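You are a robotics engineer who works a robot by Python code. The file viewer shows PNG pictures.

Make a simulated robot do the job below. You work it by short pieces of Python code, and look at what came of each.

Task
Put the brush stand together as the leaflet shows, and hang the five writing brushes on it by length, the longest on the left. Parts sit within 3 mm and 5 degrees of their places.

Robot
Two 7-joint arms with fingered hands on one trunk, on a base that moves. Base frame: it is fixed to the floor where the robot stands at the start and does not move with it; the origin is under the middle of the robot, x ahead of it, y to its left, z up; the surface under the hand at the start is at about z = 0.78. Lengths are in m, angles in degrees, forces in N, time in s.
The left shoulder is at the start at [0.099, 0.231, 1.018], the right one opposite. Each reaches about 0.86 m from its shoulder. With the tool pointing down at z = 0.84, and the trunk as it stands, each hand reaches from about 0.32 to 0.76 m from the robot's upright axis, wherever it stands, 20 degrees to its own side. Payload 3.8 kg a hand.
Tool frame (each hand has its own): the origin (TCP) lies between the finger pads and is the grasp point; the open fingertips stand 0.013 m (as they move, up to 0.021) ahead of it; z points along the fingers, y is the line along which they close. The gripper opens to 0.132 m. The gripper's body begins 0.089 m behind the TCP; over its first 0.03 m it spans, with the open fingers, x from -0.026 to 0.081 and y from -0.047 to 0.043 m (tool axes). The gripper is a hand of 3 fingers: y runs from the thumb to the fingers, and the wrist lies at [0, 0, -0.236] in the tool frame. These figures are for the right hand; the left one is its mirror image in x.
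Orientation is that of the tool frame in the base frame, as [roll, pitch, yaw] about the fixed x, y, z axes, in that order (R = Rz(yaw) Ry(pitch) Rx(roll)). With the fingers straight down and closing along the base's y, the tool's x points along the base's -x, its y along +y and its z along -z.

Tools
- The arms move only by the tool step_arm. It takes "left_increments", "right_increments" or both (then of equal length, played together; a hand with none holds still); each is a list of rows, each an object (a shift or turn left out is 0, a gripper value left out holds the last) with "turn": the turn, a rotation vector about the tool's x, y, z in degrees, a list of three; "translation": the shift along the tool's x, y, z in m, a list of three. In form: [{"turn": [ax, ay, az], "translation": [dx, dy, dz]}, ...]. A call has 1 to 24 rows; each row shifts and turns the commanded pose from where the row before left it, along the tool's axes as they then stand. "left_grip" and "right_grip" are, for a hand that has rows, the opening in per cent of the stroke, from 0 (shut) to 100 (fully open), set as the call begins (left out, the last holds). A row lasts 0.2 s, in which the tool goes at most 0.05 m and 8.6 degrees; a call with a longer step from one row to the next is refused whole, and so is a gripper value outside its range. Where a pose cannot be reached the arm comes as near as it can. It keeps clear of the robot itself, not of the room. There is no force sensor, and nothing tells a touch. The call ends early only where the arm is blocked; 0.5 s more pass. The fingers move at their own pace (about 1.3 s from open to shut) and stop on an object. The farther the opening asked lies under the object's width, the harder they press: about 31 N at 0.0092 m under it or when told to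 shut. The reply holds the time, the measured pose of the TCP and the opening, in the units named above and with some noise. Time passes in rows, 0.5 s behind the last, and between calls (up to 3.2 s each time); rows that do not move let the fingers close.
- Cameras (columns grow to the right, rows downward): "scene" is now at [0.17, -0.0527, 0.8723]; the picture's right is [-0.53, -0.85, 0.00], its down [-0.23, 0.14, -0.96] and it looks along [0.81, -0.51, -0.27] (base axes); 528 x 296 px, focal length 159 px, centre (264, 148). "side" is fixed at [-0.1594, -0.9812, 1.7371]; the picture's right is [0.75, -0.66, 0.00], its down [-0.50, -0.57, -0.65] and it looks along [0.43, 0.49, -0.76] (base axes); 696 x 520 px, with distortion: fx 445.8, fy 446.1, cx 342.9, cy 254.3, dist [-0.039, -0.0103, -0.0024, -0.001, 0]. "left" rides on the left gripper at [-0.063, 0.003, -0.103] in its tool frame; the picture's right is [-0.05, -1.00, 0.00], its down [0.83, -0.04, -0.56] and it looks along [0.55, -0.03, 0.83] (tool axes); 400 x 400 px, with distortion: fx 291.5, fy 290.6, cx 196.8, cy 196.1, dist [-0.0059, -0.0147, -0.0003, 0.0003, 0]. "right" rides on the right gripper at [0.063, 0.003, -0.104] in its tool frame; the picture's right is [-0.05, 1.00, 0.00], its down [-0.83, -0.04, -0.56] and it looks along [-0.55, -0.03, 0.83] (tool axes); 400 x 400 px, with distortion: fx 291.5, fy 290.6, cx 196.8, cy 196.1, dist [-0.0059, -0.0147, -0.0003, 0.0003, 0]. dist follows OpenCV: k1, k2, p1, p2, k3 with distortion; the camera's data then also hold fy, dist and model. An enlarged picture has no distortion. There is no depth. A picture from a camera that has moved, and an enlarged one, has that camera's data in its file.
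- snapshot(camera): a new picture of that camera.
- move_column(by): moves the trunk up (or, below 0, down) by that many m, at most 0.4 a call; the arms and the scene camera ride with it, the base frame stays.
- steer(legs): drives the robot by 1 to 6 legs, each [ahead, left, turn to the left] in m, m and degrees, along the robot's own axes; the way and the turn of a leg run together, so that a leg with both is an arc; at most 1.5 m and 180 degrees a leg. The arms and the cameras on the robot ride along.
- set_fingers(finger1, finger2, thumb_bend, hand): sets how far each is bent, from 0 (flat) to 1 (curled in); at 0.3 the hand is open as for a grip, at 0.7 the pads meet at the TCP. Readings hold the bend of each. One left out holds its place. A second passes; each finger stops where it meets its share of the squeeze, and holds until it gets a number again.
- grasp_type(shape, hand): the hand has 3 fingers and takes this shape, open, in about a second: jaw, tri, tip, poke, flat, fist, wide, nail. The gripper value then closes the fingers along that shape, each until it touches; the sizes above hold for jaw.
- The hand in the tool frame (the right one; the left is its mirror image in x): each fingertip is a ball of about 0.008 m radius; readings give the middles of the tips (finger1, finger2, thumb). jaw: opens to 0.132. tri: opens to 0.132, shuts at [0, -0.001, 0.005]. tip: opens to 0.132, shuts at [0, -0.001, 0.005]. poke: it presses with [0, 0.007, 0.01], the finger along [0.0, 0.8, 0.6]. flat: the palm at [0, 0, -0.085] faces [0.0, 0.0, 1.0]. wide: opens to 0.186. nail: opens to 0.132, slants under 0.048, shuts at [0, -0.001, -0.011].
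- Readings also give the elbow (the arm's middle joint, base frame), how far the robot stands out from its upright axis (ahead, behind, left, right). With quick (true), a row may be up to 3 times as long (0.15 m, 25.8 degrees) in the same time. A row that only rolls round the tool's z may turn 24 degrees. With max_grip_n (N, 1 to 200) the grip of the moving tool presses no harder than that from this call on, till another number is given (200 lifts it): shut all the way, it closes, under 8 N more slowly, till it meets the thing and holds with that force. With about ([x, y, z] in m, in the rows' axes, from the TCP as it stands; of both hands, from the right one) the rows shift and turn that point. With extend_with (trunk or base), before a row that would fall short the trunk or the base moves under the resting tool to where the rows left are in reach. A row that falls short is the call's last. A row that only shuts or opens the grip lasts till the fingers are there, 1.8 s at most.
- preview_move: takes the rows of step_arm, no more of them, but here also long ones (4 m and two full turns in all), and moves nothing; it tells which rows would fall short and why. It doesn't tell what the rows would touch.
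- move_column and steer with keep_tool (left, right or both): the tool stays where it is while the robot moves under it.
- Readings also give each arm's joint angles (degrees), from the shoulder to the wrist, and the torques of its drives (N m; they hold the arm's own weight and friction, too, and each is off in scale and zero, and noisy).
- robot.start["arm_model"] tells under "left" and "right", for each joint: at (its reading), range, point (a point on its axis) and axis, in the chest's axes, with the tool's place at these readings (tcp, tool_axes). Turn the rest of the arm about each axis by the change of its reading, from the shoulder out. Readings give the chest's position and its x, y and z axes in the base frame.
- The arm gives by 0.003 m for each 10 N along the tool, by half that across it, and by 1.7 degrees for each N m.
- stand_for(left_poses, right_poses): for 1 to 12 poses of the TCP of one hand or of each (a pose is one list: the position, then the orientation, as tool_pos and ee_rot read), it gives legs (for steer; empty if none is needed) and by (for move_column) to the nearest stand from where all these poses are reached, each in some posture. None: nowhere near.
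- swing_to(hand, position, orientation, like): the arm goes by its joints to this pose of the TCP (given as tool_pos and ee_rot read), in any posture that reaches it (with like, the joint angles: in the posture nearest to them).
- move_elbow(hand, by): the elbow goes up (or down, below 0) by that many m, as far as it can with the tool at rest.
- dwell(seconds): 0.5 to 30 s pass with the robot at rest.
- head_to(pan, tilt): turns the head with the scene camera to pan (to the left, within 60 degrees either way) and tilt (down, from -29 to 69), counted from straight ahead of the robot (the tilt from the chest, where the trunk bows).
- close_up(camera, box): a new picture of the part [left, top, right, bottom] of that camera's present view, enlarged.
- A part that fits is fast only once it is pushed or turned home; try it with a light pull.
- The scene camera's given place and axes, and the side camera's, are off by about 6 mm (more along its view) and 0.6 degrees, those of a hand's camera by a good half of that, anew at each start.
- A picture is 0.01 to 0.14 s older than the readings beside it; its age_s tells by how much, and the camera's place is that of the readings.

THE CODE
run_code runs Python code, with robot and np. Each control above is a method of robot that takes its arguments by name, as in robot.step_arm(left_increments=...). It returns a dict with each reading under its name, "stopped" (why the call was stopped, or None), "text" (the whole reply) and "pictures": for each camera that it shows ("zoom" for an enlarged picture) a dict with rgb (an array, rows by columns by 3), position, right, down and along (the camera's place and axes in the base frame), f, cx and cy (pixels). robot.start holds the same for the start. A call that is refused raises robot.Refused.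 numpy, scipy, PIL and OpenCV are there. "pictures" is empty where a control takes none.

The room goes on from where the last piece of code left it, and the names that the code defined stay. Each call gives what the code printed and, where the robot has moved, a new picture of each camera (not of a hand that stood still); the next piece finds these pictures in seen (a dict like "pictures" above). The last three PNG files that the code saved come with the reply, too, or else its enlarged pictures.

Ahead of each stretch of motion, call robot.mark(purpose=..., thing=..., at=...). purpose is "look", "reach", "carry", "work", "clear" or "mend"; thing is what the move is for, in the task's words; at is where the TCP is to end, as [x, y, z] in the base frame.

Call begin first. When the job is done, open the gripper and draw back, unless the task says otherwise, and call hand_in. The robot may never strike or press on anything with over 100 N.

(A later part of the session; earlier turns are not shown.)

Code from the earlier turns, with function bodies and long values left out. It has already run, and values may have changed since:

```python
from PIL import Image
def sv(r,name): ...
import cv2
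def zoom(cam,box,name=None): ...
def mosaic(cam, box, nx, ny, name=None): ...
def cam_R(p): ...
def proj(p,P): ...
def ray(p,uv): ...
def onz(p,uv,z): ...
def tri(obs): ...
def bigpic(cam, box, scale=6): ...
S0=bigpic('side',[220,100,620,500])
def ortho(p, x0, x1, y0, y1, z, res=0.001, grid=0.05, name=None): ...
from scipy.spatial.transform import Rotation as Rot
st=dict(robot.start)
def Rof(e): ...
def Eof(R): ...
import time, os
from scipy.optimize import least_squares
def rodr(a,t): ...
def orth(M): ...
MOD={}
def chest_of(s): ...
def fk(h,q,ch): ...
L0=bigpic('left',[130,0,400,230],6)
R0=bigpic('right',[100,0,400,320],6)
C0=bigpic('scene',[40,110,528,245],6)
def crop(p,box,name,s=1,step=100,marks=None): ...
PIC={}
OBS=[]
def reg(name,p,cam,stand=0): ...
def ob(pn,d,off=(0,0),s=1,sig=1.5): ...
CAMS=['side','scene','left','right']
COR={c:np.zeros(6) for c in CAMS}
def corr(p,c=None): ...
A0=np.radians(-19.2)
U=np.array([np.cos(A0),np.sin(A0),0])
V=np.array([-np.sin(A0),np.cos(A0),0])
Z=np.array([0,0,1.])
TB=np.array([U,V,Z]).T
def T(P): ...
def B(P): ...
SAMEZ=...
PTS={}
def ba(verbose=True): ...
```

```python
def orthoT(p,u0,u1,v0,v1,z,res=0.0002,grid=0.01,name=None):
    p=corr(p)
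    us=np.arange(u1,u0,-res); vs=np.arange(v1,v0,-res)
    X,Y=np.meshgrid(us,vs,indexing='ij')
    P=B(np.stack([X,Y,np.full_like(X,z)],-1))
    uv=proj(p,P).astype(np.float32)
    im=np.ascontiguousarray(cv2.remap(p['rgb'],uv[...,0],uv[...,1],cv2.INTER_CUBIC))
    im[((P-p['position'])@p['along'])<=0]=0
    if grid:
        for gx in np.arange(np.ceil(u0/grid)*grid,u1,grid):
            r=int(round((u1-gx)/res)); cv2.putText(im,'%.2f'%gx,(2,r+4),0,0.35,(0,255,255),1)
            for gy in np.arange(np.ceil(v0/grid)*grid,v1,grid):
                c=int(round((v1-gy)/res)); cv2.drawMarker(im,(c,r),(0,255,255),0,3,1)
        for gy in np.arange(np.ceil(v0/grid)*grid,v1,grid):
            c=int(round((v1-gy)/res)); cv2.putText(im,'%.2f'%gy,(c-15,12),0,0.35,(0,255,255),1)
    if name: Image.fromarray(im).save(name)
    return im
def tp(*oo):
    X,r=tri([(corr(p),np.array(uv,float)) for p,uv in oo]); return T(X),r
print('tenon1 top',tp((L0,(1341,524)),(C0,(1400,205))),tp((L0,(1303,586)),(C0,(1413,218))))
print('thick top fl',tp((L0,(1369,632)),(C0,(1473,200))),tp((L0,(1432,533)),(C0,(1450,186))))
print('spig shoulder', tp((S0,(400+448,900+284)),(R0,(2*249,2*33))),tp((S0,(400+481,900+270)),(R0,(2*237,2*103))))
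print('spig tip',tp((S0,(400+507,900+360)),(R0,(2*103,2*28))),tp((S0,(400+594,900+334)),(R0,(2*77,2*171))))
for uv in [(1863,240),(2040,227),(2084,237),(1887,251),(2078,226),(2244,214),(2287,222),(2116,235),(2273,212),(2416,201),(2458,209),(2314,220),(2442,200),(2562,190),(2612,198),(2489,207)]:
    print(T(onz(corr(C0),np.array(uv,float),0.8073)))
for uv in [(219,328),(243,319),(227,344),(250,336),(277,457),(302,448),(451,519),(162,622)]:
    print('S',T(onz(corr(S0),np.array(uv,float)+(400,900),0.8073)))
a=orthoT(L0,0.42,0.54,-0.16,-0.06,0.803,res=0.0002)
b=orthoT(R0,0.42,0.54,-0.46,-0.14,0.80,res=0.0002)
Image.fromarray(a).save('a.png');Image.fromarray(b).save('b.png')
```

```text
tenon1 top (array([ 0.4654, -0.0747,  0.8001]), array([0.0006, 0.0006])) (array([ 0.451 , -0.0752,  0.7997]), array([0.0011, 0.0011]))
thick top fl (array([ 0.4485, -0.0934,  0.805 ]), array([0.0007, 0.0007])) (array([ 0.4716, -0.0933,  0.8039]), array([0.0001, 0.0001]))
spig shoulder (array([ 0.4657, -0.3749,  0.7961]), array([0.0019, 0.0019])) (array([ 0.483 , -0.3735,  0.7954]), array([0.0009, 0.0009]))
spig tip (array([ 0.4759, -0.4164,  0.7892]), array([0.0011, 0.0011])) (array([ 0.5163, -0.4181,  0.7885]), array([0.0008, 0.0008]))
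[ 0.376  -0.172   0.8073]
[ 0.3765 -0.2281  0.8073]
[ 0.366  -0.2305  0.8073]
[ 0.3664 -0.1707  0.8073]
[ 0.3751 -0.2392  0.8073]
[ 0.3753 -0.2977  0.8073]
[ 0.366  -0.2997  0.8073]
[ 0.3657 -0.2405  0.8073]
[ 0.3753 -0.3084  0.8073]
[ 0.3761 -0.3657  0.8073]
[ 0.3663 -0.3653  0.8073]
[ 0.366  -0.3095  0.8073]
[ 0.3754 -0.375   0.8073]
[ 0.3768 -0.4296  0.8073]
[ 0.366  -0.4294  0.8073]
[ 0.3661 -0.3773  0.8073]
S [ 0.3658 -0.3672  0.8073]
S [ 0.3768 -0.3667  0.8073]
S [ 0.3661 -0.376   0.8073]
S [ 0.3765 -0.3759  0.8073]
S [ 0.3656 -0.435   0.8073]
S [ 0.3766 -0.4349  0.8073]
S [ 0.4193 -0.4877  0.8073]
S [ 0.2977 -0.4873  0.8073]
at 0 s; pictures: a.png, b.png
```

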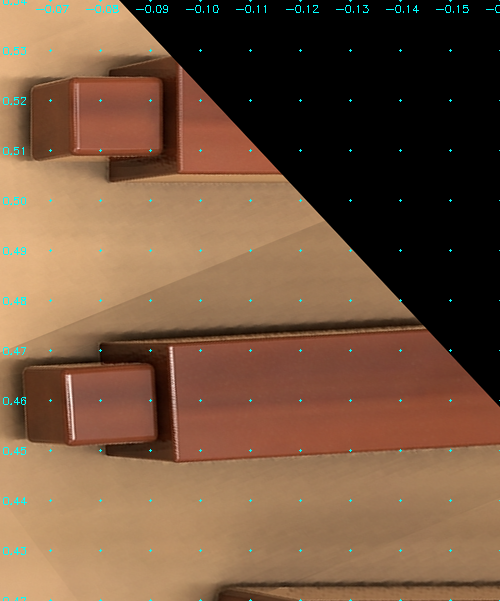

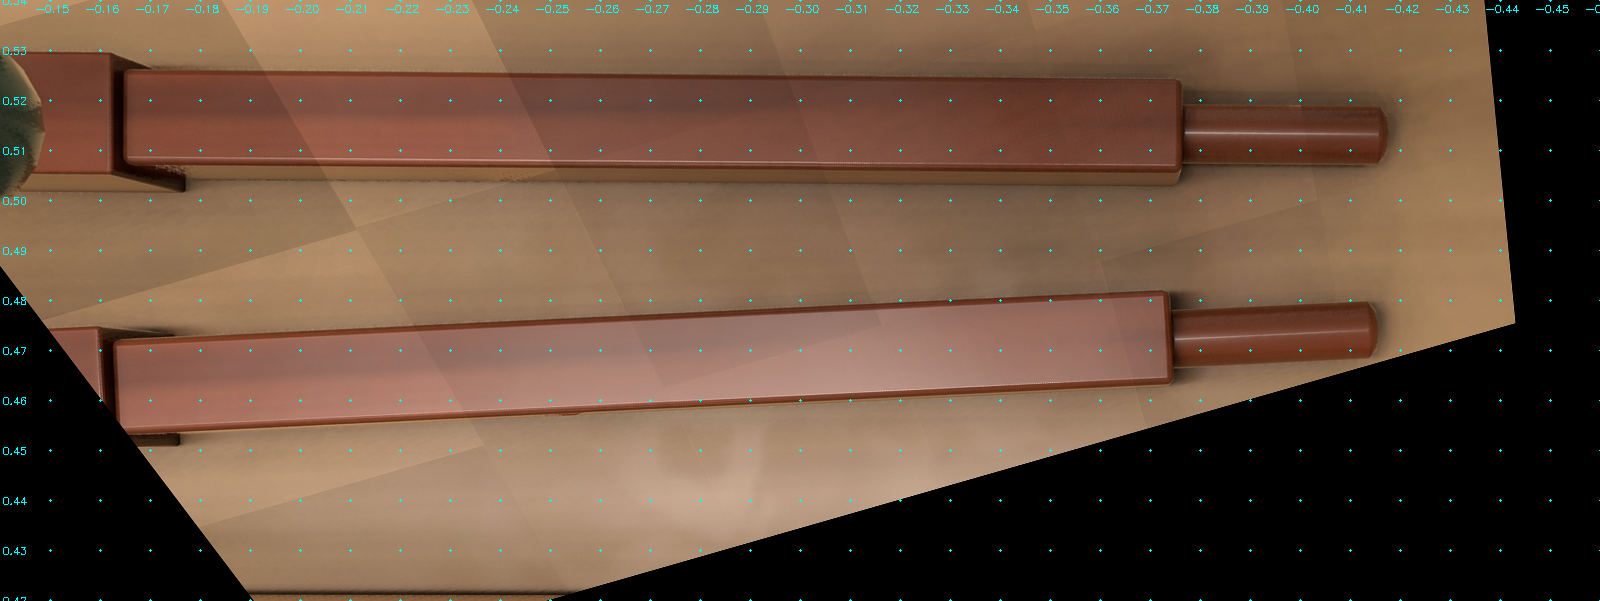

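```python
def upd(r):
    for k,v in r.items():
        if k not in('pictures','text'): st[k]=v
    if r.get('stopped'): print('STOPPED:',r['stopped'])
    return r
robot.mark(purpose='look',thing='the second cap and the top beam',at=[0.44,-0.01,1.27])
r=upd(robot.move_column(by=0.16)); print(r['text'])
r=upd(robot.head_to(pan=25,tilt=20)); print(r['text'][-300:]); print(r['pictures'].keys())
```

```text
clock: 2.6
left_tool_pos: [0.4405, -0.0113, 1.2663]
left_ee_rot: [-179.9, 0.0, -180.0]
left_gripper_width: 0.1317
left_shape: jaw
left_bend: [0.3, 0.3, 0.3]
left_fingertips: [[-0.0114, 0.0736, 0.0053], [0.0118, 0.074, 0.0045], [-0.0004, -0.0759, 0.0038]]
left_joint angles: [131.6, 32.4, -65.5, 62.2, -66.1, 114.9, -22.6]
left_joint torques: [16.2, 5.44, 4.22, -1.92, -0.04, 0.1, 0.03]
left_elbow: [0.3128, 0.2239, 1.3649]
right_tool_pos: [0.3737, -0.495, 1.15]
right_ee_rot: [180.0, -0.4, 180.0]
right_gripper_width: 0.132
right_shape: jaw
right_bend: [0.3, 0.3, 0.3]
right_fingertips: [[0.0116, 0.0734, 0.0055], [-0.0123, 0.0741, 0.0047], [0.0003, -0.0753, 0.0042]]
right_joint angles: [-34.3, 115.5, 63.8, 85.9, -67.9, 105.2, 102.0]
right_joint torques: [6.69, 6.06, 6.92, -1.58, 0.0, 0.08, 0.05]
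right_elbow: [0.0883, -0.5244, 1.2968]
trunk travel left (down, up): [-0.46, 0.022]
robot x, y, heading: [-0.0003, 0.0019, 0.0]
stands out: [0.528, 0.28, 0.305, 0.597]
chest position: [-0.0001, -0.0007, 1.167]
chest axes: [[0.9772, 0.0, -0.2125], [0.0, 1.0, 0.0001], [0.2125, -0.0001, 0.9772]]
head pan, tilt: [-32.2, 15.8]
0882, -0.5289, 1.2968]
trunk travel left (down, up): [-0.462, 0.02]
robot x, y, heading: [-0.0004, 0.0019, 0.0]
stands out: [0.526, 0.28, 0.306, 0.597]
chest position: [-0.0005, -0.0006, 1.1667]
chest axes: [[0.9769, 0.0, -0.2136], [0.0, 1.0, 0.0], [0.2136, 0.0, 0.9769]]
head pan, tilt: [24.9, 20.1]
dict_keys([])
at 4 s; pictures: scene, right, left, side
```

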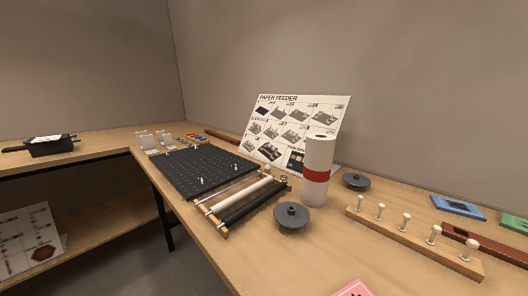

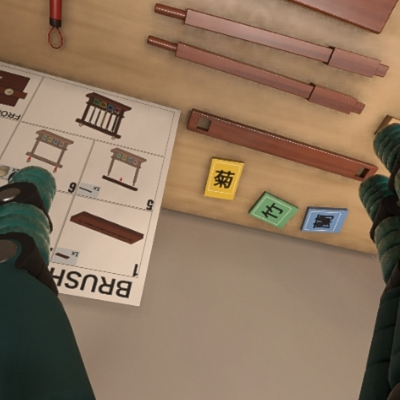

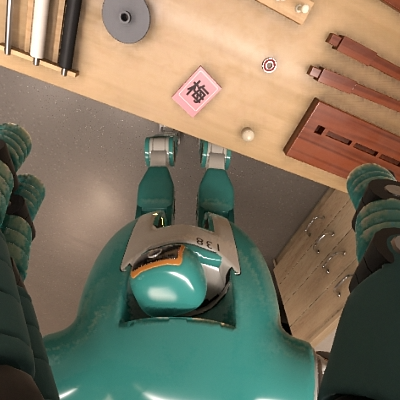

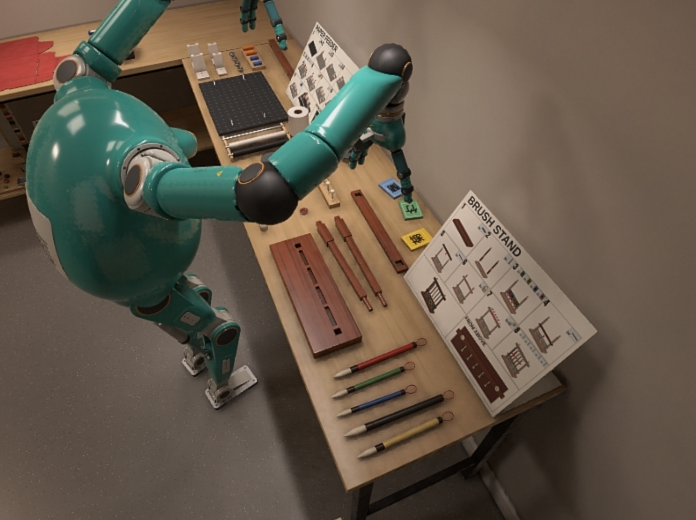

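```python
C1=reg('C1',bigpic('scene',[120,100,528,296],6),'scene')
print(C1['position'],C1['along'])
Image.fromarray(C1['rgb'][:800,:1500]).save('a.png')
S1=reg('S1',bigpic('side',[170,20,470,470],6),'side')
Image.fromarray(S1['rgb'][:1000,:1200]).save('b.png')
R1=reg('R1',bigpic('right',[30,0,400,260],6),'right')
L1=reg('L1',bigpic('left',[150,0,400,200],6),'left')
orthoT(S1,0.26,0.82,-0.55,0.25,0.789,res=0.0006,grid=0.05,name='c.png')
```

```text
[0.1968 0.0415 1.0548] [ 0.8521  0.3952 -0.3431]
at 4 s; pictures: a.png, b.png, c.png
```

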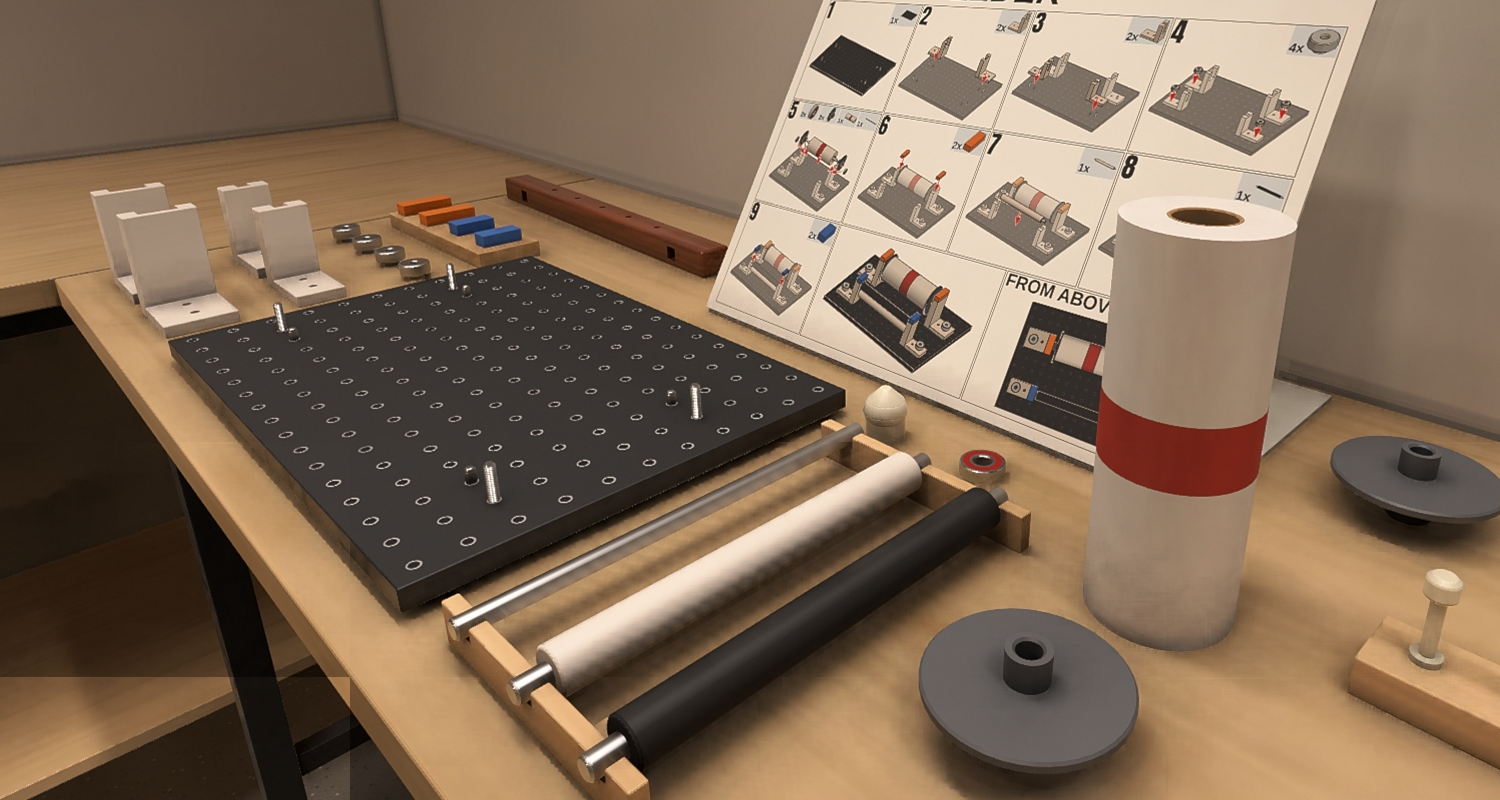

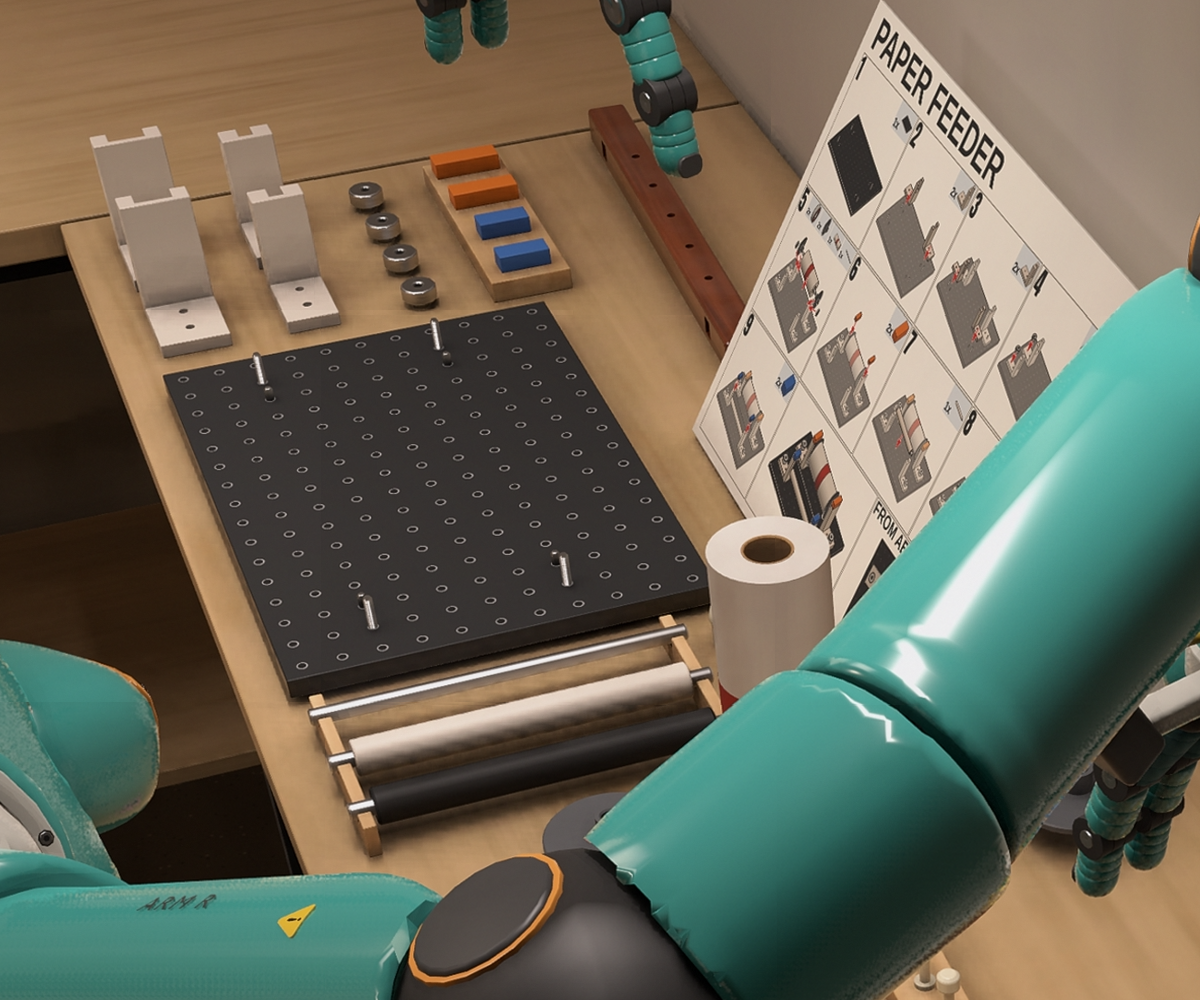

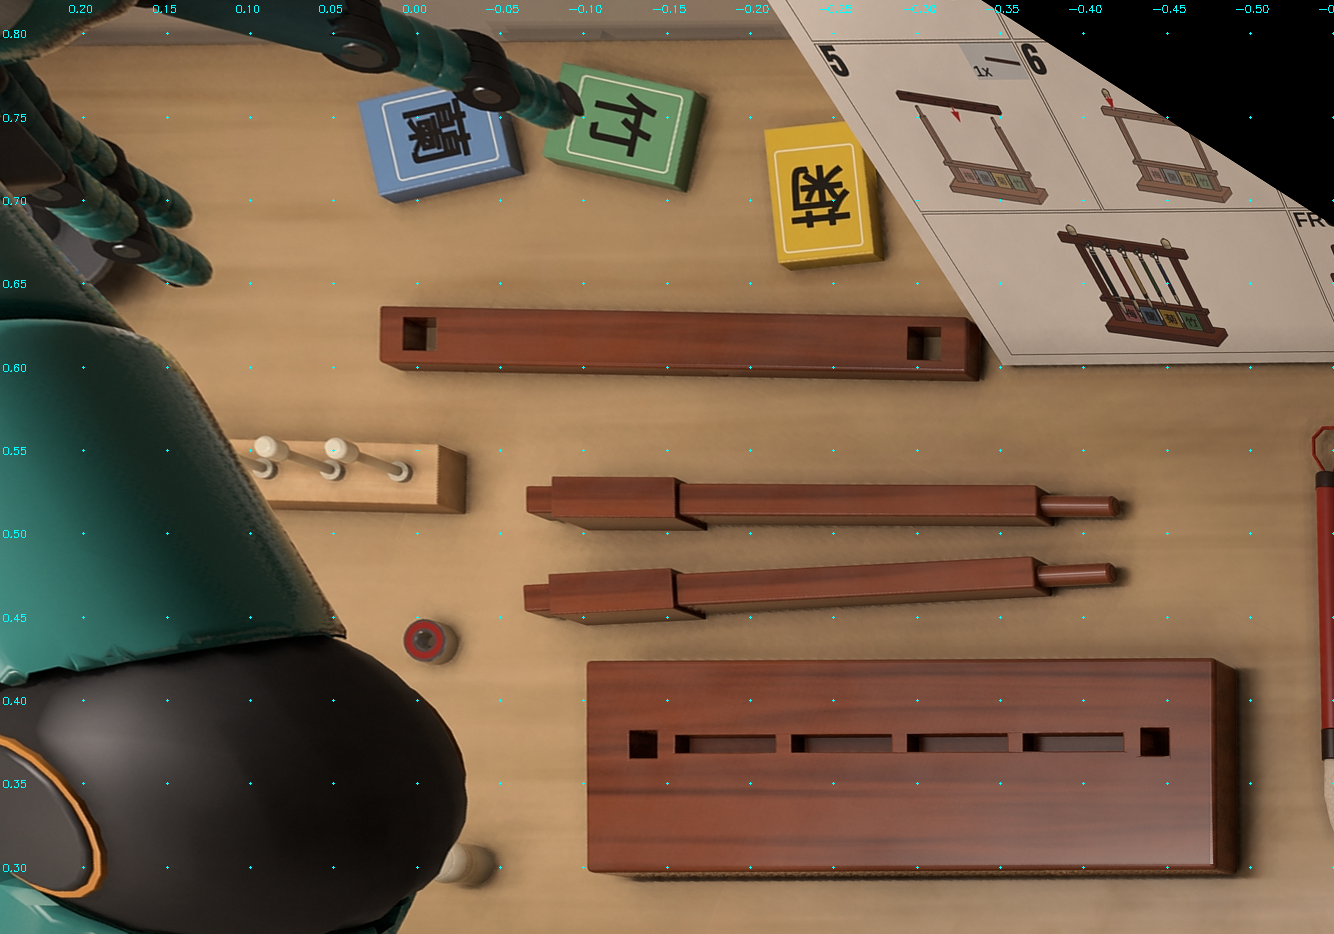

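```python
S2=reg('S2',bigpic('side',[440,350,600,520],6),'side')
Image.fromarray((np.clip(S2['rgb']*1.0,0,255)).astype(np.uint8)).save('a.png')
print('cap2',T(onz(corr(C1),np.array((886,387.)),0.8124)))
print('corner',T(onz(corr(C1),np.array((397,121.)),0.779)), T(onz(corr(C1),np.array((60,280.)),0.779)))
print('beam',[ (tp((C1,a),(S1,b))) for a,b in [((507,179),(589,109)),((530,175),(622,105)),((557,187),(637,156)),((657,223),(709,277)),((602,203),(670,214))]])
Image.fromarray(R1['rgb'][700:1560,900:2100]).save('b.png')
```

```text
cap2 [0.5427 0.4516 0.8124]
corner [0.767  1.7857 0.779 ] [0.2409 1.1678 0.779 ]
beam [(array([0.6625, 1.1809, 0.7995]), array([0.0035, 0.0035])), (array([0.6878, 1.1729, 0.8016]), array([0.0035, 0.0035])), (array([0.6703, 1.0739, 0.806 ]), array([0.0021, 0.0021])), (array([0.6623, 0.8659, 0.8068]), array([0.0009, 0.0009])), (array([0.6647, 0.9695, 0.8074]), array([0.0013, 0.0013]))]
at 4 s; pictures: a.png, b.png
```

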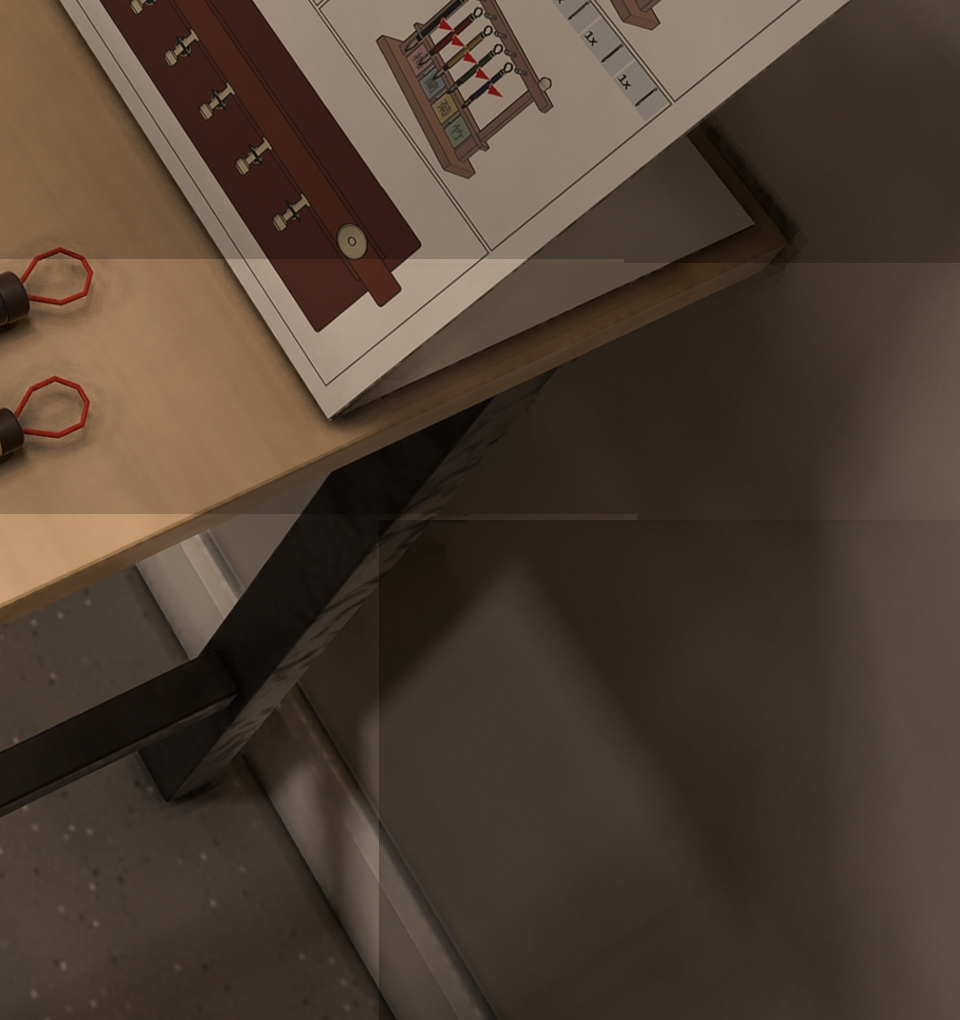

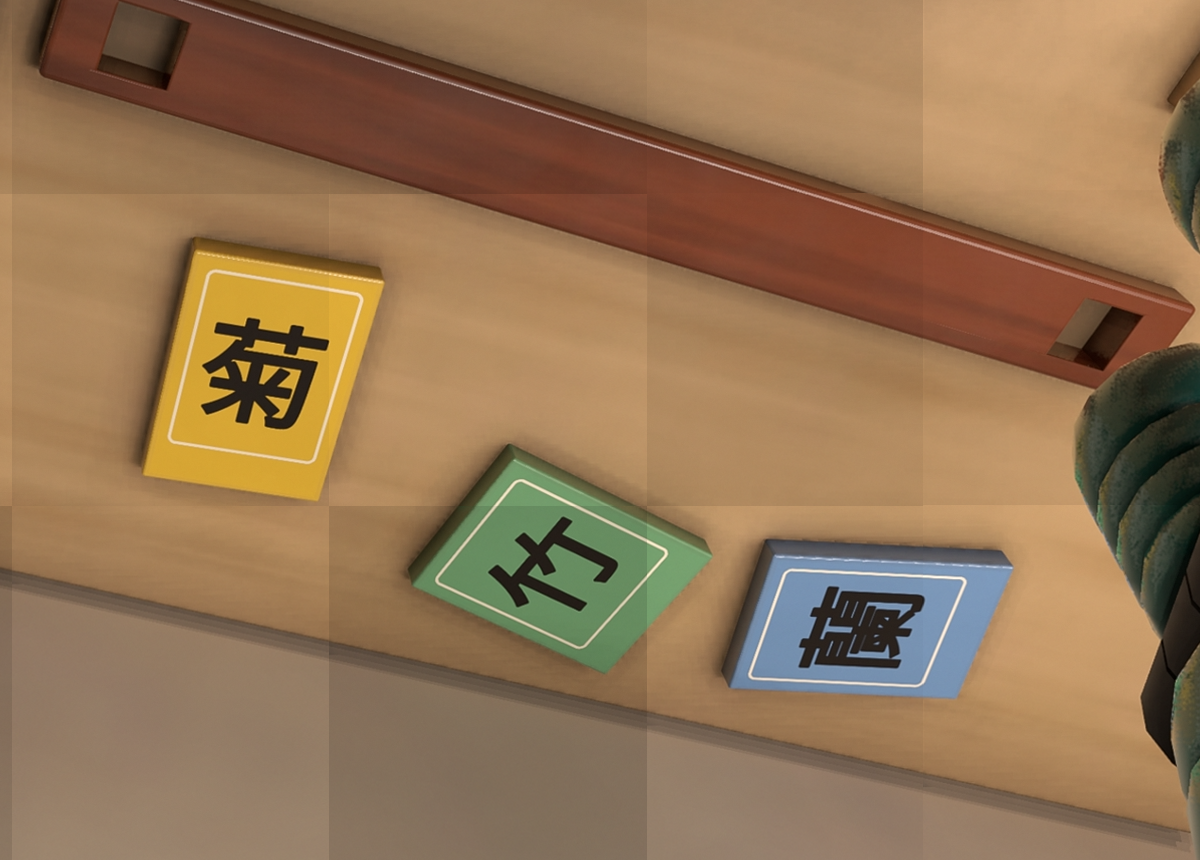

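```python
c=corr(S2)
for uv in [(135,570),(392,1016)]: print('skirt floor',T(onz(c,np.array(uv,float),0)))
for zz in (0.06,0.08,0.1):
    print(zz,[T(onz(c,np.array(uv,float),zz))[0].round(4) for uv in [(185,545),(465,1016),(207,535),(495,1016)]])
print('table back',T(onz(c,np.array((790,238.)),0.779)),T(onz(c,np.array((700,135.)),0.779)))
c=corr(R1)
for uv in [(100,603),(600,720),(1100,830)]: print(T(onz(c,np.array(uv,float)+(900,700),0.779)))
for a,b in dict(grTL='grBL',grBL='grBR',grBR='grTR',grTR='grTL').items(): pass
ob('R1',dict(grTL=(608,673),grTR=(410,582),grBR=(516,463),grBL=(712,555),yeTL=(196,253),yeTR=(383,283),yeBR=(319,501),yeBL=(143,474),rRfr=(113,1),rRfl=(190,21),rRbl=(167,90),rRbr=(95,69),
   blTL=(732,689),blTR=(772,557),blBR=(1013,568),blBL=(960,698),rLfr=(1091,298),rLfl=(1143,316),rLbl=(1100,372),rLbr=(1046,353)),off=(900,700))
OBS[:]=[o for o in OBS if not(o[0]=='R0' and o[1]=='yeTR')]
SAMEZ[0]+=['blTL','blTR','blBR','blBL']; SAMEZ[3]+=['rLfr','rLfl','rLbl','rLbr']
Image.fromarray(R1['rgb'][:700,:2200]).resize((1650,525),Image.LANCZOS).save('a.png')
Image.fromarray(L1['rgb'][:1100,:]).save('b.png')
Image.fromarray(C1['rgb'][500:,1200:]).save('c.png')
```

```text
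skirt floor [ 0.7967 -0.6314  0.    ]
skirt floor [ 0.8002 -0.8966  0.    ]
0.06 [np.float64(0.8113), np.float64(0.8156), np.float64(0.827), np.float64(0.8308)]
0.08 [np.float64(0.8037), np.float64(0.8079), np.float64(0.8192), np.float64(0.823)]
0.1 [np.float64(0.7961), np.float64(0.8003), np.float64(0.8114), np.float64(0.8151)]
table back [ 0.81   -0.7762  0.779 ] [ 0.8065 -0.7298  0.779 ]
[ 0.8109 -0.2614  0.779 ]
[ 0.8127 -0.073   0.779 ]
[0.8114 0.133  0.779 ]
at 4 s; pictures: a.png, b.png, c.png
```

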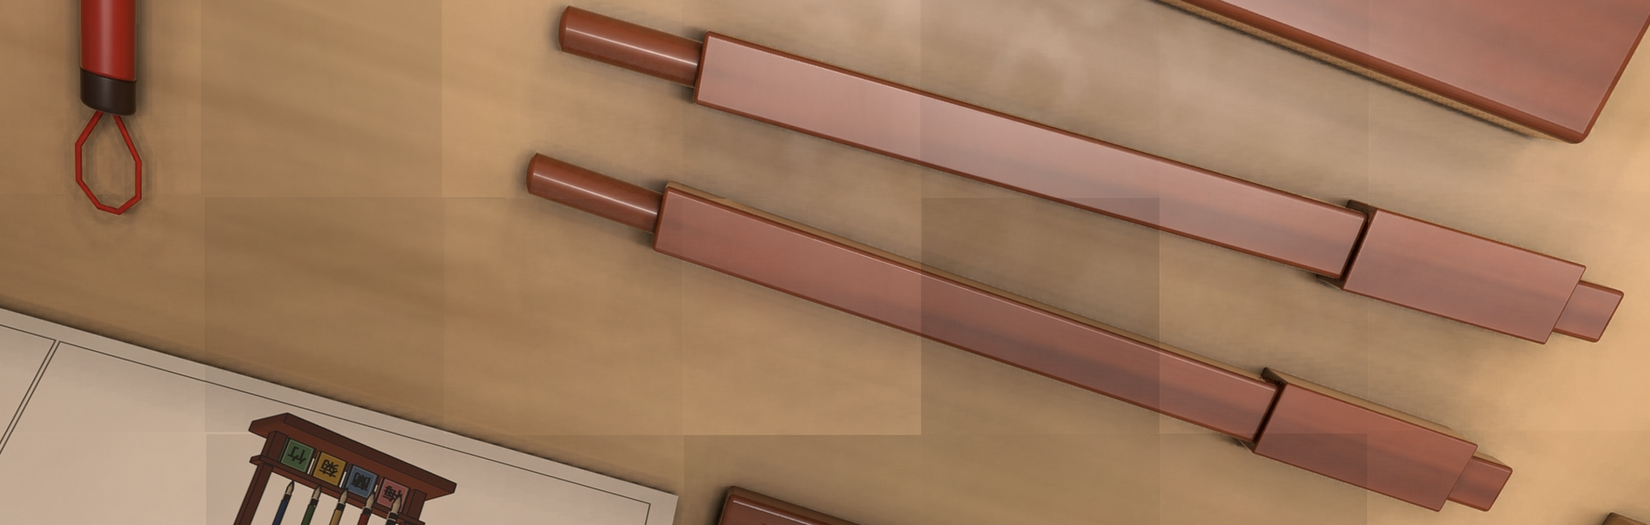

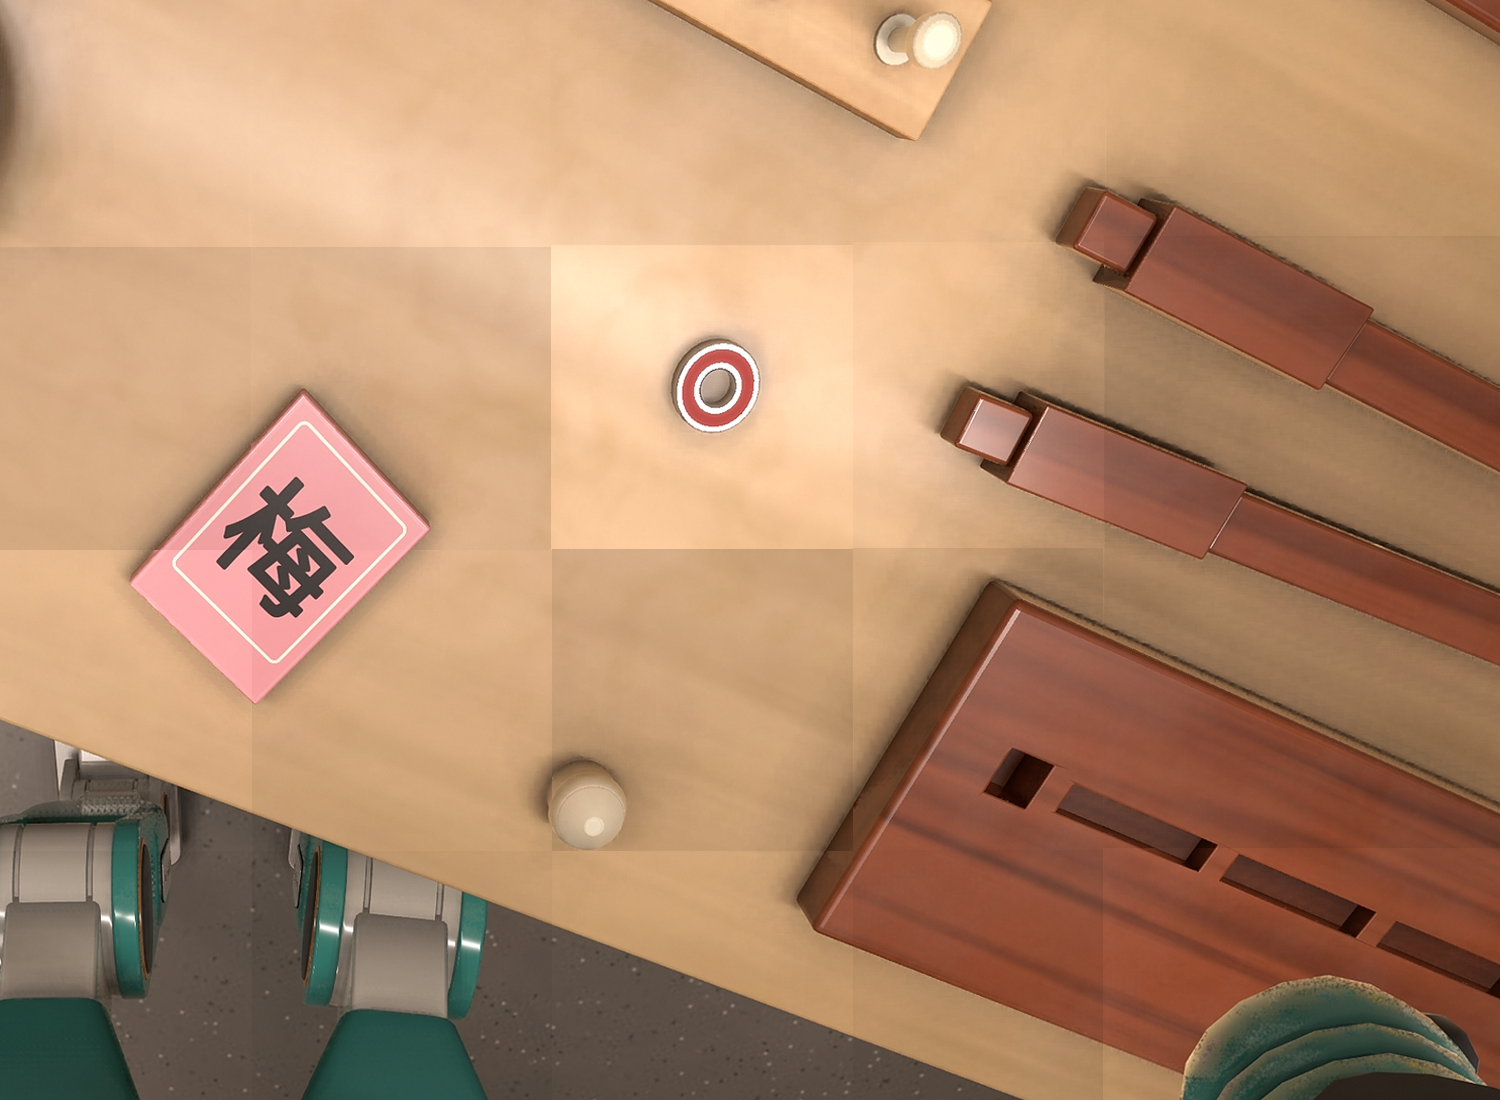

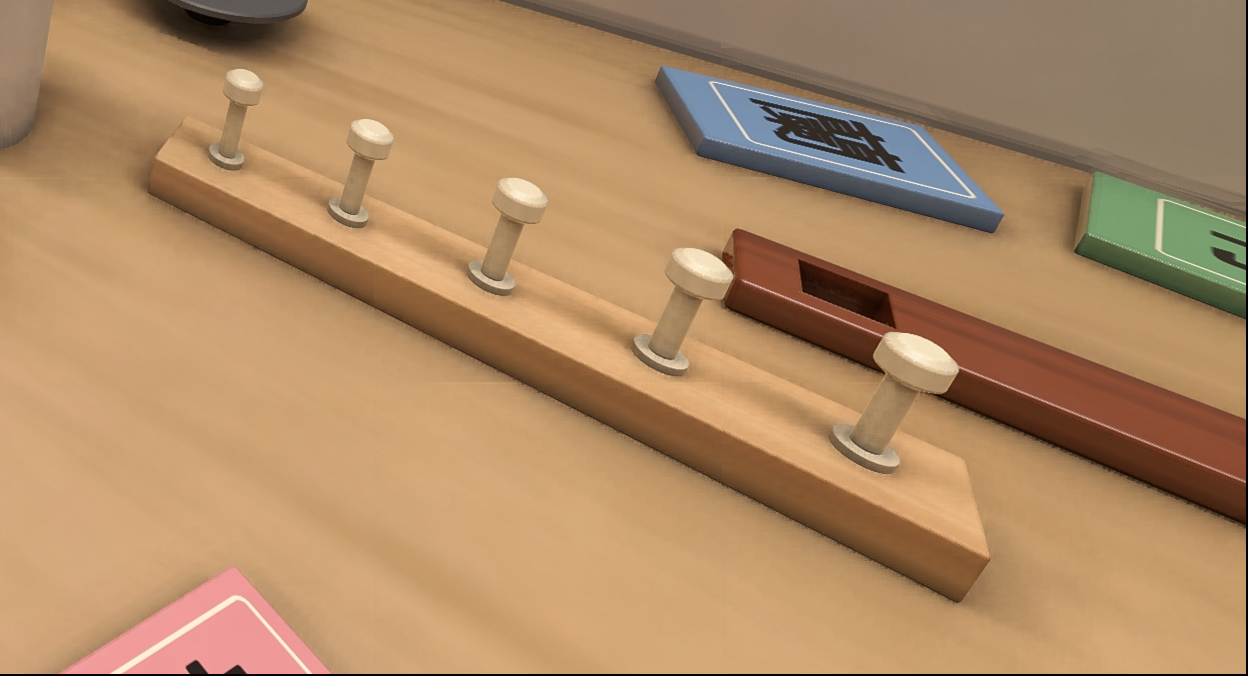

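```python
ob('L1',dict(pkTL=(304,392),pkTR=(430,526),pkBR=(256,702),pkBL=(131,582),bear=(717,387),cap=(594,826),mLbl=(1013,748),mLfl=(984,792),mLbr=(1054,765),mLfr=(1025,809),p5=(938,39),hFR=(917,139)))
ob('C1',dict(p1=(244,80),p2=(371,131),p3=(521,191),p4=(700,264),p5=(917,351),hFR=(990,559),hFL=(154,158),pkTL=(235,568),blBL=(662,67),blBR=(703,140),blTR=(1004,214),blTL=(922,125),grTL=(1094,173),grBL=(1087,234),rLbl=(799,260),rLbr=(888,293),rLfl=(801,290)),off=(1200,500),sig=2)
# fix labels of the green tile: grTL=(far,left) grBL=(near,left) grBR=(near,right) grTR=(far,right)
ba()
for n in PTS: print(n,T(PTS[n]),end='; ')
print(chest_of(st))
```

```text
side [ 1.8 -1.6 -3.3] [ 0.22 -0.26 -0.1 ]
scene [-1.1 -2.9 -3.1] [ 0.32 -0.16 -0.18]
left [1.2 4.1 3.7] [ 0.24 -0.1  -0.  ]
right [-3.   1.6  2.1] [ 0.14 -0.18  0.08]
cost 72.59750364659301 442 [('L0', 'pkTL', array([0. , 3.3])), ('S0', 'grBR', array([ 3.3, -1.4])), ('S0', 'yeTR', array([-7.4,  4.6])), ('S0', 'mRfr', array([ 2.2, -2.9])), ('R0', 'grTR', array([0., 9.])), ('R0', 'grBL', array([2.3, 5.9])), ('R1', 'grBR', array([-0.5, -4.1])), ('R1', 'yeTR', array([-0.3,  3.1]))]
bear [ 0.4364 -0.0056  0.7877]; cap [ 0.3024 -0.0288  0.8129]; grBL [ 0.7266 -0.0785  0.7893]; grBR [ 0.7097 -0.1561  0.7893]; grTL [ 0.7822 -0.0901  0.7894]; grTR [ 0.7644 -0.17    0.7894]; hFL [0.5192 0.1761 0.7978]; hFR [ 0.5149 -0.0228  0.7979]; lfBL [ 0.6034 -0.3511  0.7845]; lfBR [ 0.6085 -0.7715  0.7847]; mLbl [ 0.3776 -0.1466  0.808 ]; mLbr [ 0.3779 -0.1631  0.808 ]; mLfl [ 0.3614 -0.1465  0.8081]; mLfr [ 0.3617 -0.1627  0.808 ]; mRbl [ 0.379  -0.4475  0.8081]; mRbr [ 0.3794 -0.4635  0.808 ]; mRfl [ 0.3624 -0.4466  0.808 ]; mRfr [ 0.3638 -0.4631  0.8079]; p1 [0.5358 0.156  0.8359]; p2 [0.5352 0.1162 0.8359]; p3 [0.5342 0.0765 0.8359]; p4 [0.5332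 0.0366 0.8359]; p5 [ 0.5327 -0.0032  0.8359]; pkBL [0.3132 0.1427 0.7893]; pkBR [0.2915 0.09   0.7894]; pkTL [0.3877 0.1122 0.7893]; pkTR [0.3657 0.0592 0.7894]; rRbl [ 0.6215 -0.2994  0.794 ]; rRbr [ 0.6214 -0.3199  0.794 ]; rRfl [ 0.6016 -0.2992  0.794 ]; rRfr [ 0.6017 -0.3202  0.794 ]; yeBL [ 0.7482 -0.2678  0.7894]; yeBR [ 0.7421 -0.2106  0.7894]; yeTL [ 0.6687 -0.2757  0.7894]; yeTR [ 0.6639 -0.2189  0.7894]; blBL [0.7584 0.0323 0.7894]; blBR [0.7038 0.0194 0.7893]; blTL [ 0.7769 -0.0459  0.7894]; blTR [ 0.722  -0.0593  0.7894]; rLbl [ 0.6287 -0.0004  0.794 ]; rLbr [ 0.6275 -0.0199  0.7941]; rLfl [0.6085 0.0008 0.7941]; rLfr [ 0.6074 -0.0176  0.794 ]; (array([-0.0005, -0.0006,  1.1667]), array([[ 0.9769,  0.    ,  0.2136],
       [ 0.    ,  1.    ,  0.    ],
       [-0.2136,  0.    ,  0.9769]]))
at 4 s; pictures: none, as the robot has not moved
```

```python
def nrm(a): a=np.asarray(a,float); return a/np.linalg.norm(a)
def Rzx(z,x):
    z=nrm(z); x=np.asarray(x,float); x=nrm(x-z*(x@z)); return np.array([x,np.cross(z,x),z]).T
def RA(ax,deg): return Rot.from_rotvec(nrm(ax)*np.radians(deg)).as_matrix()
eu,ev,ez=np.eye(3)
def chestT(u0,v0,hd,zc):
    f=(zc-1.0025)/(1.1667-1.0025); pitch=32.5+(12.3-32.5)*f; x=0.054*(1-f)
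    Rz=RA(ez,hd); return np.array([u0,v0,0])+Rz@np.array([x,0,zc]), Rz@RA(ev,pitch)
def chT():
    c=chest_of(st); return T(c[0]),TB.T@c[1]
def jac(p,pts,axs): return np.vstack([np.cross(axs,p-pts).T,axs.T])
def ik(h,p,R,ch,q0,it=60,null=None):
    lim=MOD[h]['lim']; q=np.array(q0,float)
    for i in range(it):
        pp,RR,pts,axs=fk(h,q,ch)
        e=np.r_[p-pp,0.25*Rot.from_matrix(R@RR.T).as_rotvec()]
        if np.linalg.norm(e)<1e-4 and (null is None or i>8): break
        J=jac(pp,pts,axs); J[3:]*=0.25
        w=np.ones(7)
        for _ in range(3):
            Jw=J*w; Ji=Jw.T@np.linalg.inv(Jw@Jw.T+1e-4*np.eye(6)); dq=w*(Ji@e)
            if null is not None and i<8: dq=dq+(np.eye(7)-Ji@Jw)@(w*null(q))
            bad=((q<=lim[:,0]+1e-6)&(dq<0))|((q>=lim[:,1]-1e-6)&(dq>0))
            if not bad.any(): break
            w[bad]=0
        dq=np.degrees(dq); dq*=min(1,20/max(np.abs(dq).max(),1e-9))
        q=np.clip(q+dq,lim[:,0],lim[:,1])
    pp,RR,_,_=fk(h,q,ch)
    return q,np.linalg.norm(np.r_[p-pp,0.25*Rot.from_matrix(R@RR.T).as_rotvec()])
def hand_sph(h,p,R,w=0.06):
    s=1 if h=='right' else -1; y=w/2+0.008; k=max(y,0.5*y+0.03)
    L=[(0,0,-0.236,.04),(0,0,-0.19,.04),(0,0,-0.155,.038),(0,0.018,-0.115,.03),(0,-0.018,-0.115,.03),(s*0.066,0,-0.108,.022),(-s*0.028,0.02,-0.115,.018),
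       (0.012,k,-0.05,.012),(-0.012,k,-0.05,.012),(0,-k,-0.05,.012),(0.012,y,0.005,.008),(-0.012,y,0.005,.008),(0,-y,0.004,.008)]
    L=np.array(L); return np.c_[p+L[:,:3]@R.T,L[:,3]]
def arm_sph(h,q,ch,w=0.06,tips=True):
    p,R,pts,_=fk(h,q,ch); S=[]
    for t in np.linspace(0,1,7): S.append(np.r_[pts[1]+(pts[3]-pts[1])*t,0.05])
    for t in np.linspace(0.12,1,8): S.append(np.r_[pts[3]+(pts[5]-pts[3])*t,0.042])
    H=hand_sph(h,p,R,w)
    return np.vstack([S,H if tips else H[:-3]])
def obox(c,hs,R=np.eye(3)): return (np.array(c,float),np.array(hs,float),R)
def dbox(S,b):
    d=np.abs((S[:,:3]-b[0])@b[2])-b[1]
    return np.linalg.norm(np.maximum(d,0),axis=1)+np.minimum(d.max(1),0)-S[:,3]
print('leaf top',tp((S0,(1506,538)),(C0,(1,1)))[0] if 0 else '')
c=corr(S0)
LT=tri([(c,np.array((1506,538.))),(corr(dict(robot.start['pictures']['scene'],cam='scene')),np.array((325.3,55.7)))]); print(T(LT[0]),LT[1])
print('roll',tp((C1,(1206,216)),(S1,(768,549))))
print('feeder leaflet',tp((C1,(709,308)),(S1,(693,430))), tri([(corr(S0),np.array((604,290.))),(corr(C0),np.array((437,215.)))])[0]@TB)
print('feeder top',T(tri([(corr(S1),np.array((882,1.))),(corr(dict(seen['scene'],cam='scene')),np.array((258.5,92.5)))])[0]))
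print(st['left_joint angles'],st['right_joint angles'])
```

```text
leaf top 
[ 0.7533 -0.3499  1.0448] [0. 0.]
roll (array([0.519 , 0.2581, 0.9606]), array([0.0004, 0.0004]))
feeder leaflet (array([0.5952, 0.6932, 0.7864]), array([0.0024, 0.0024])) [0.5954 0.2708 0.7858]
feeder top [0.7441 0.6973 1.0489]
[132.0, 32.5, -65.4, 62.3, -66.1, 115.1, -22.4] [-33.9, 115.2, 64.1, 86.1, -68.1, 105.5, 102.2]
at 4 s; pictures: none, as the robot has not moved
```

```python
ZT=0.7795
def leafbox(u0,u1,z0,z1,v0,v1):
    d=nrm([u1-u0,0,z1-z0]); R=np.array([d,ev,np.cross(d,ev)]).T
    return obox([(u0+u1)/2,(v0+v1)/2,(z0+z1)/2],[np.hypot(u1-u0,z1-z0)/2,abs(v1-v0)/2,0.003],R)
OB=dict(table=obox([0.535,0.2,ZT-0.02],[0.275,1.0,0.02]),wall=obox([0.915,0,1],[0.1,3,1]),
  leaf=leafbox(0.604,0.753,0.783,1.045,-0.35,-0.772),leaf2=leafbox(0.595,0.744,0.785,1.049,0.27,0.697),
  roll=obox([0.519,0.258,0.87],[0.031,0.031,0.091]),pegs=obox([0.534,0.077,0.808],[0.018,0.1,0.028]),
  base=obox([0.358,-0.305,0.7937],[0.061,0.185,0.0143]))
POSTS=dict(postL=obox([0.3697,-0.1547,0.97],[0.01,0.01,0.162]),postR=obox([0.3711,-0.455,0.97],[0.01,0.01,0.162]))
def body_sph(ch):
    L=np.array([(0.0,0,-0.05,0.17),(0.0,0,-0.15,0.16),(0.15,0,-0.06,0.08),(-0.02,0.06,-0.03,0.15),(-0.02,-0.06,-0.03,0.15)])
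    return np.c_[ch[0]+L[:,:3]@ch[1].T,L[:,3]]
def clear(h,q,ch,obs,w=0.06,tips=False,name=False):
    S=arm_sph(h,q,ch,w,tips); d={k:dbox(S,b).min() for k,b in obs.items()}
    Bd=body_sph(ch); S2=S[5:]
    d['body']=(np.linalg.norm(S2[:,None,:3]-Bd[None,:,:3],axis=2)-S2[:,3:4]-Bd[None,:,3]).min()
    k=min(d,key=d.get); return (d[k],k) if name else d[k]
rng=np.random.default_rng(0)
def sols(h,p,R,ch,n=14,seeds=()):
    lim=MOD[h]['lim']; out=[]
    for i in range(n+len(seeds)):
        q0=seeds[i] if i<len(seeds) else lim[:,0]+(lim[:,1]-lim[:,0])*rng.uniform(0.15,0.85,7)
        q,e=ik(h,np.array(p,float),R,ch,q0,it=35)
        if e<5e-4: out.append(q)
    return out
def margin(h,q): lim=MOD[h]['lim']; return np.minimum(q-lim[:,0],lim[:,1]-q).min()
def hdg(a): return np.array([np.cos(np.radians(a)),np.sin(np.radians(a)),0])
KP=[('left','pick post',(0.465,-0.225,0.791),Rzx(-ez,ev),0),('left','ins R',(0.371,-0.455,0.94),Rzx(-ev,-ez),0),('left','ins L',(0.37,-0.155,0.94),Rzx(-ev,-ez),0),
 ('left','pink',(0.34,0.10,0.785),Rzx(-ez,hdg(158)),1),('left','blue',(0.74,-0.013,0.785),Rzx(-ez,hdg(103)),1),('left','green',(0.746,-0.124,0.785),Rzx(-ez,hdg(77)),1),('left','yellow',(0.706,-0.243,0.785),Rzx(-ez,hdg(6)),1),
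 ('left','hand',(0.49,-0.28,0.93),Rzx(-ev,-ez),1),('right','hand',(0.49,-0.28,0.955),Rzx(-ez,-eu),1),
 ('right','t1',(0.37,-0.205,0.86),Rzx(-ez+0.45*ev,-ev),1),('right','t2',(0.37,-0.27,0.86),Rzx(-ez,-ev),1),('right','t3',(0.37,-0.34,0.86),Rzx(-ez,-ev),1),('right','t4',(0.37,-0.40,0.86),Rzx(-ez-0.45*ev,-ev),1),
 ('right','railp',(0.615,-0.16,0.786),Rzx(-ez,-ev),1),('right','railup',(0.37,-0.305,1.15),Rzx(-ez,-ev),1)]
def evalst(u0,v0,hd,zc,KP=KP,show=True):
    ch=chestT(u0,v0,hd,zc); out=[]
    for h,n,p,R,po in KP:
        ob_=dict(OB); 
        if po: ob_.update(POSTS)
        for k in('table','base','wall'): ob_.pop(k)
        ss=sols(h,p,R,ch)
        if not ss: out.append(n+':--'); continue
        sc=[(min(clear(h,q,ch,ob_),0.04)/0.04+min(margin(h,q),15)/15,clear(h,q,ch,ob_),margin(h,q)) for q in ss]
        b=max(sc); out.append('%s:%d/%d'%(n,b[1]*1000,b[2]))
    print((u0,v0,hd,zc),' '.join(out))
t0=time.time()
for s_ in [(0.0,-0.2,-15,1.0),(0.03,-0.2,-15,1.03),(0.03,-0.15,-20,1.03),(0.05,-0.2,-10,1.05),(0.05,-0.2,-20,1.08),(0.05,-0.25,-20,1.06)]: evalst(*s_)
print(time.time()-t0)
```

```text
(0.0, -0.2, -15, 1.0) pick post:115/24 ins R:80/14 ins L:129/2 pink:-- blue:128/33 green:104/12 yellow:62/26 hand:55/20 hand:46/5 t1:-13/22 t2:42/1 t3:4/3 t4:-8/17 railp:-- railup:123/0
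(0.03, -0.2, -15, 1.03) pick post:141/10 ins R:76/13 ins L:110/1 pink:-- blue:128/35 green:120/19 yellow:63/15 hand:57/17 hand:1/16 t1:37/1 t2:-41/3 t3:-13/18 t4:7/0 railp:-- railup:124/6
(0.03, -0.15, -20, 1.03) pick post:141/27 ins R:79/17 ins L:-- pink:-- blue:41/25 green:105/17 yellow:63/19 hand:42/17 hand:98/0 t1:-9/15 t2:42/11 t3:-16/11 t4:7/6 railp:-- railup:124/0
(0.05, -0.2, -10, 1.05) pick post:134/27 ins R:56/16 ins L:83/2 pink:-- blue:128/20 green:123/20 yellow:63/28 hand:57/21 hand:44/14 t1:12/13 t2:-13/16 t3:16/2 t4:-50/3 railp:16/30 railup:124/6
(0.05, -0.2, -20, 1.08) pick post:123/21 ins R:59/14 ins L:108/1 pink:-- blue:91/35 green:123/24 yellow:63/30 hand:54/18 hand:27/29 t1:35/17 t2:55/12 t3:16/12 t4:-28/6 railp:-- railup:124/15
(0.05, -0.25, -20, 1.06) pick post:94/13 ins R:61/4 ins L:119/3 pink:-- blue:90/31 green:87/21 yellow:63/23 hand:57/16 hand:48/22 t1:44/0 t2:47/10 t3:-38/23 t4:-23/27 railp:-- railup:124/3
35.52295637130737
at 4 s; pictures: none, as the robot has not moved
```

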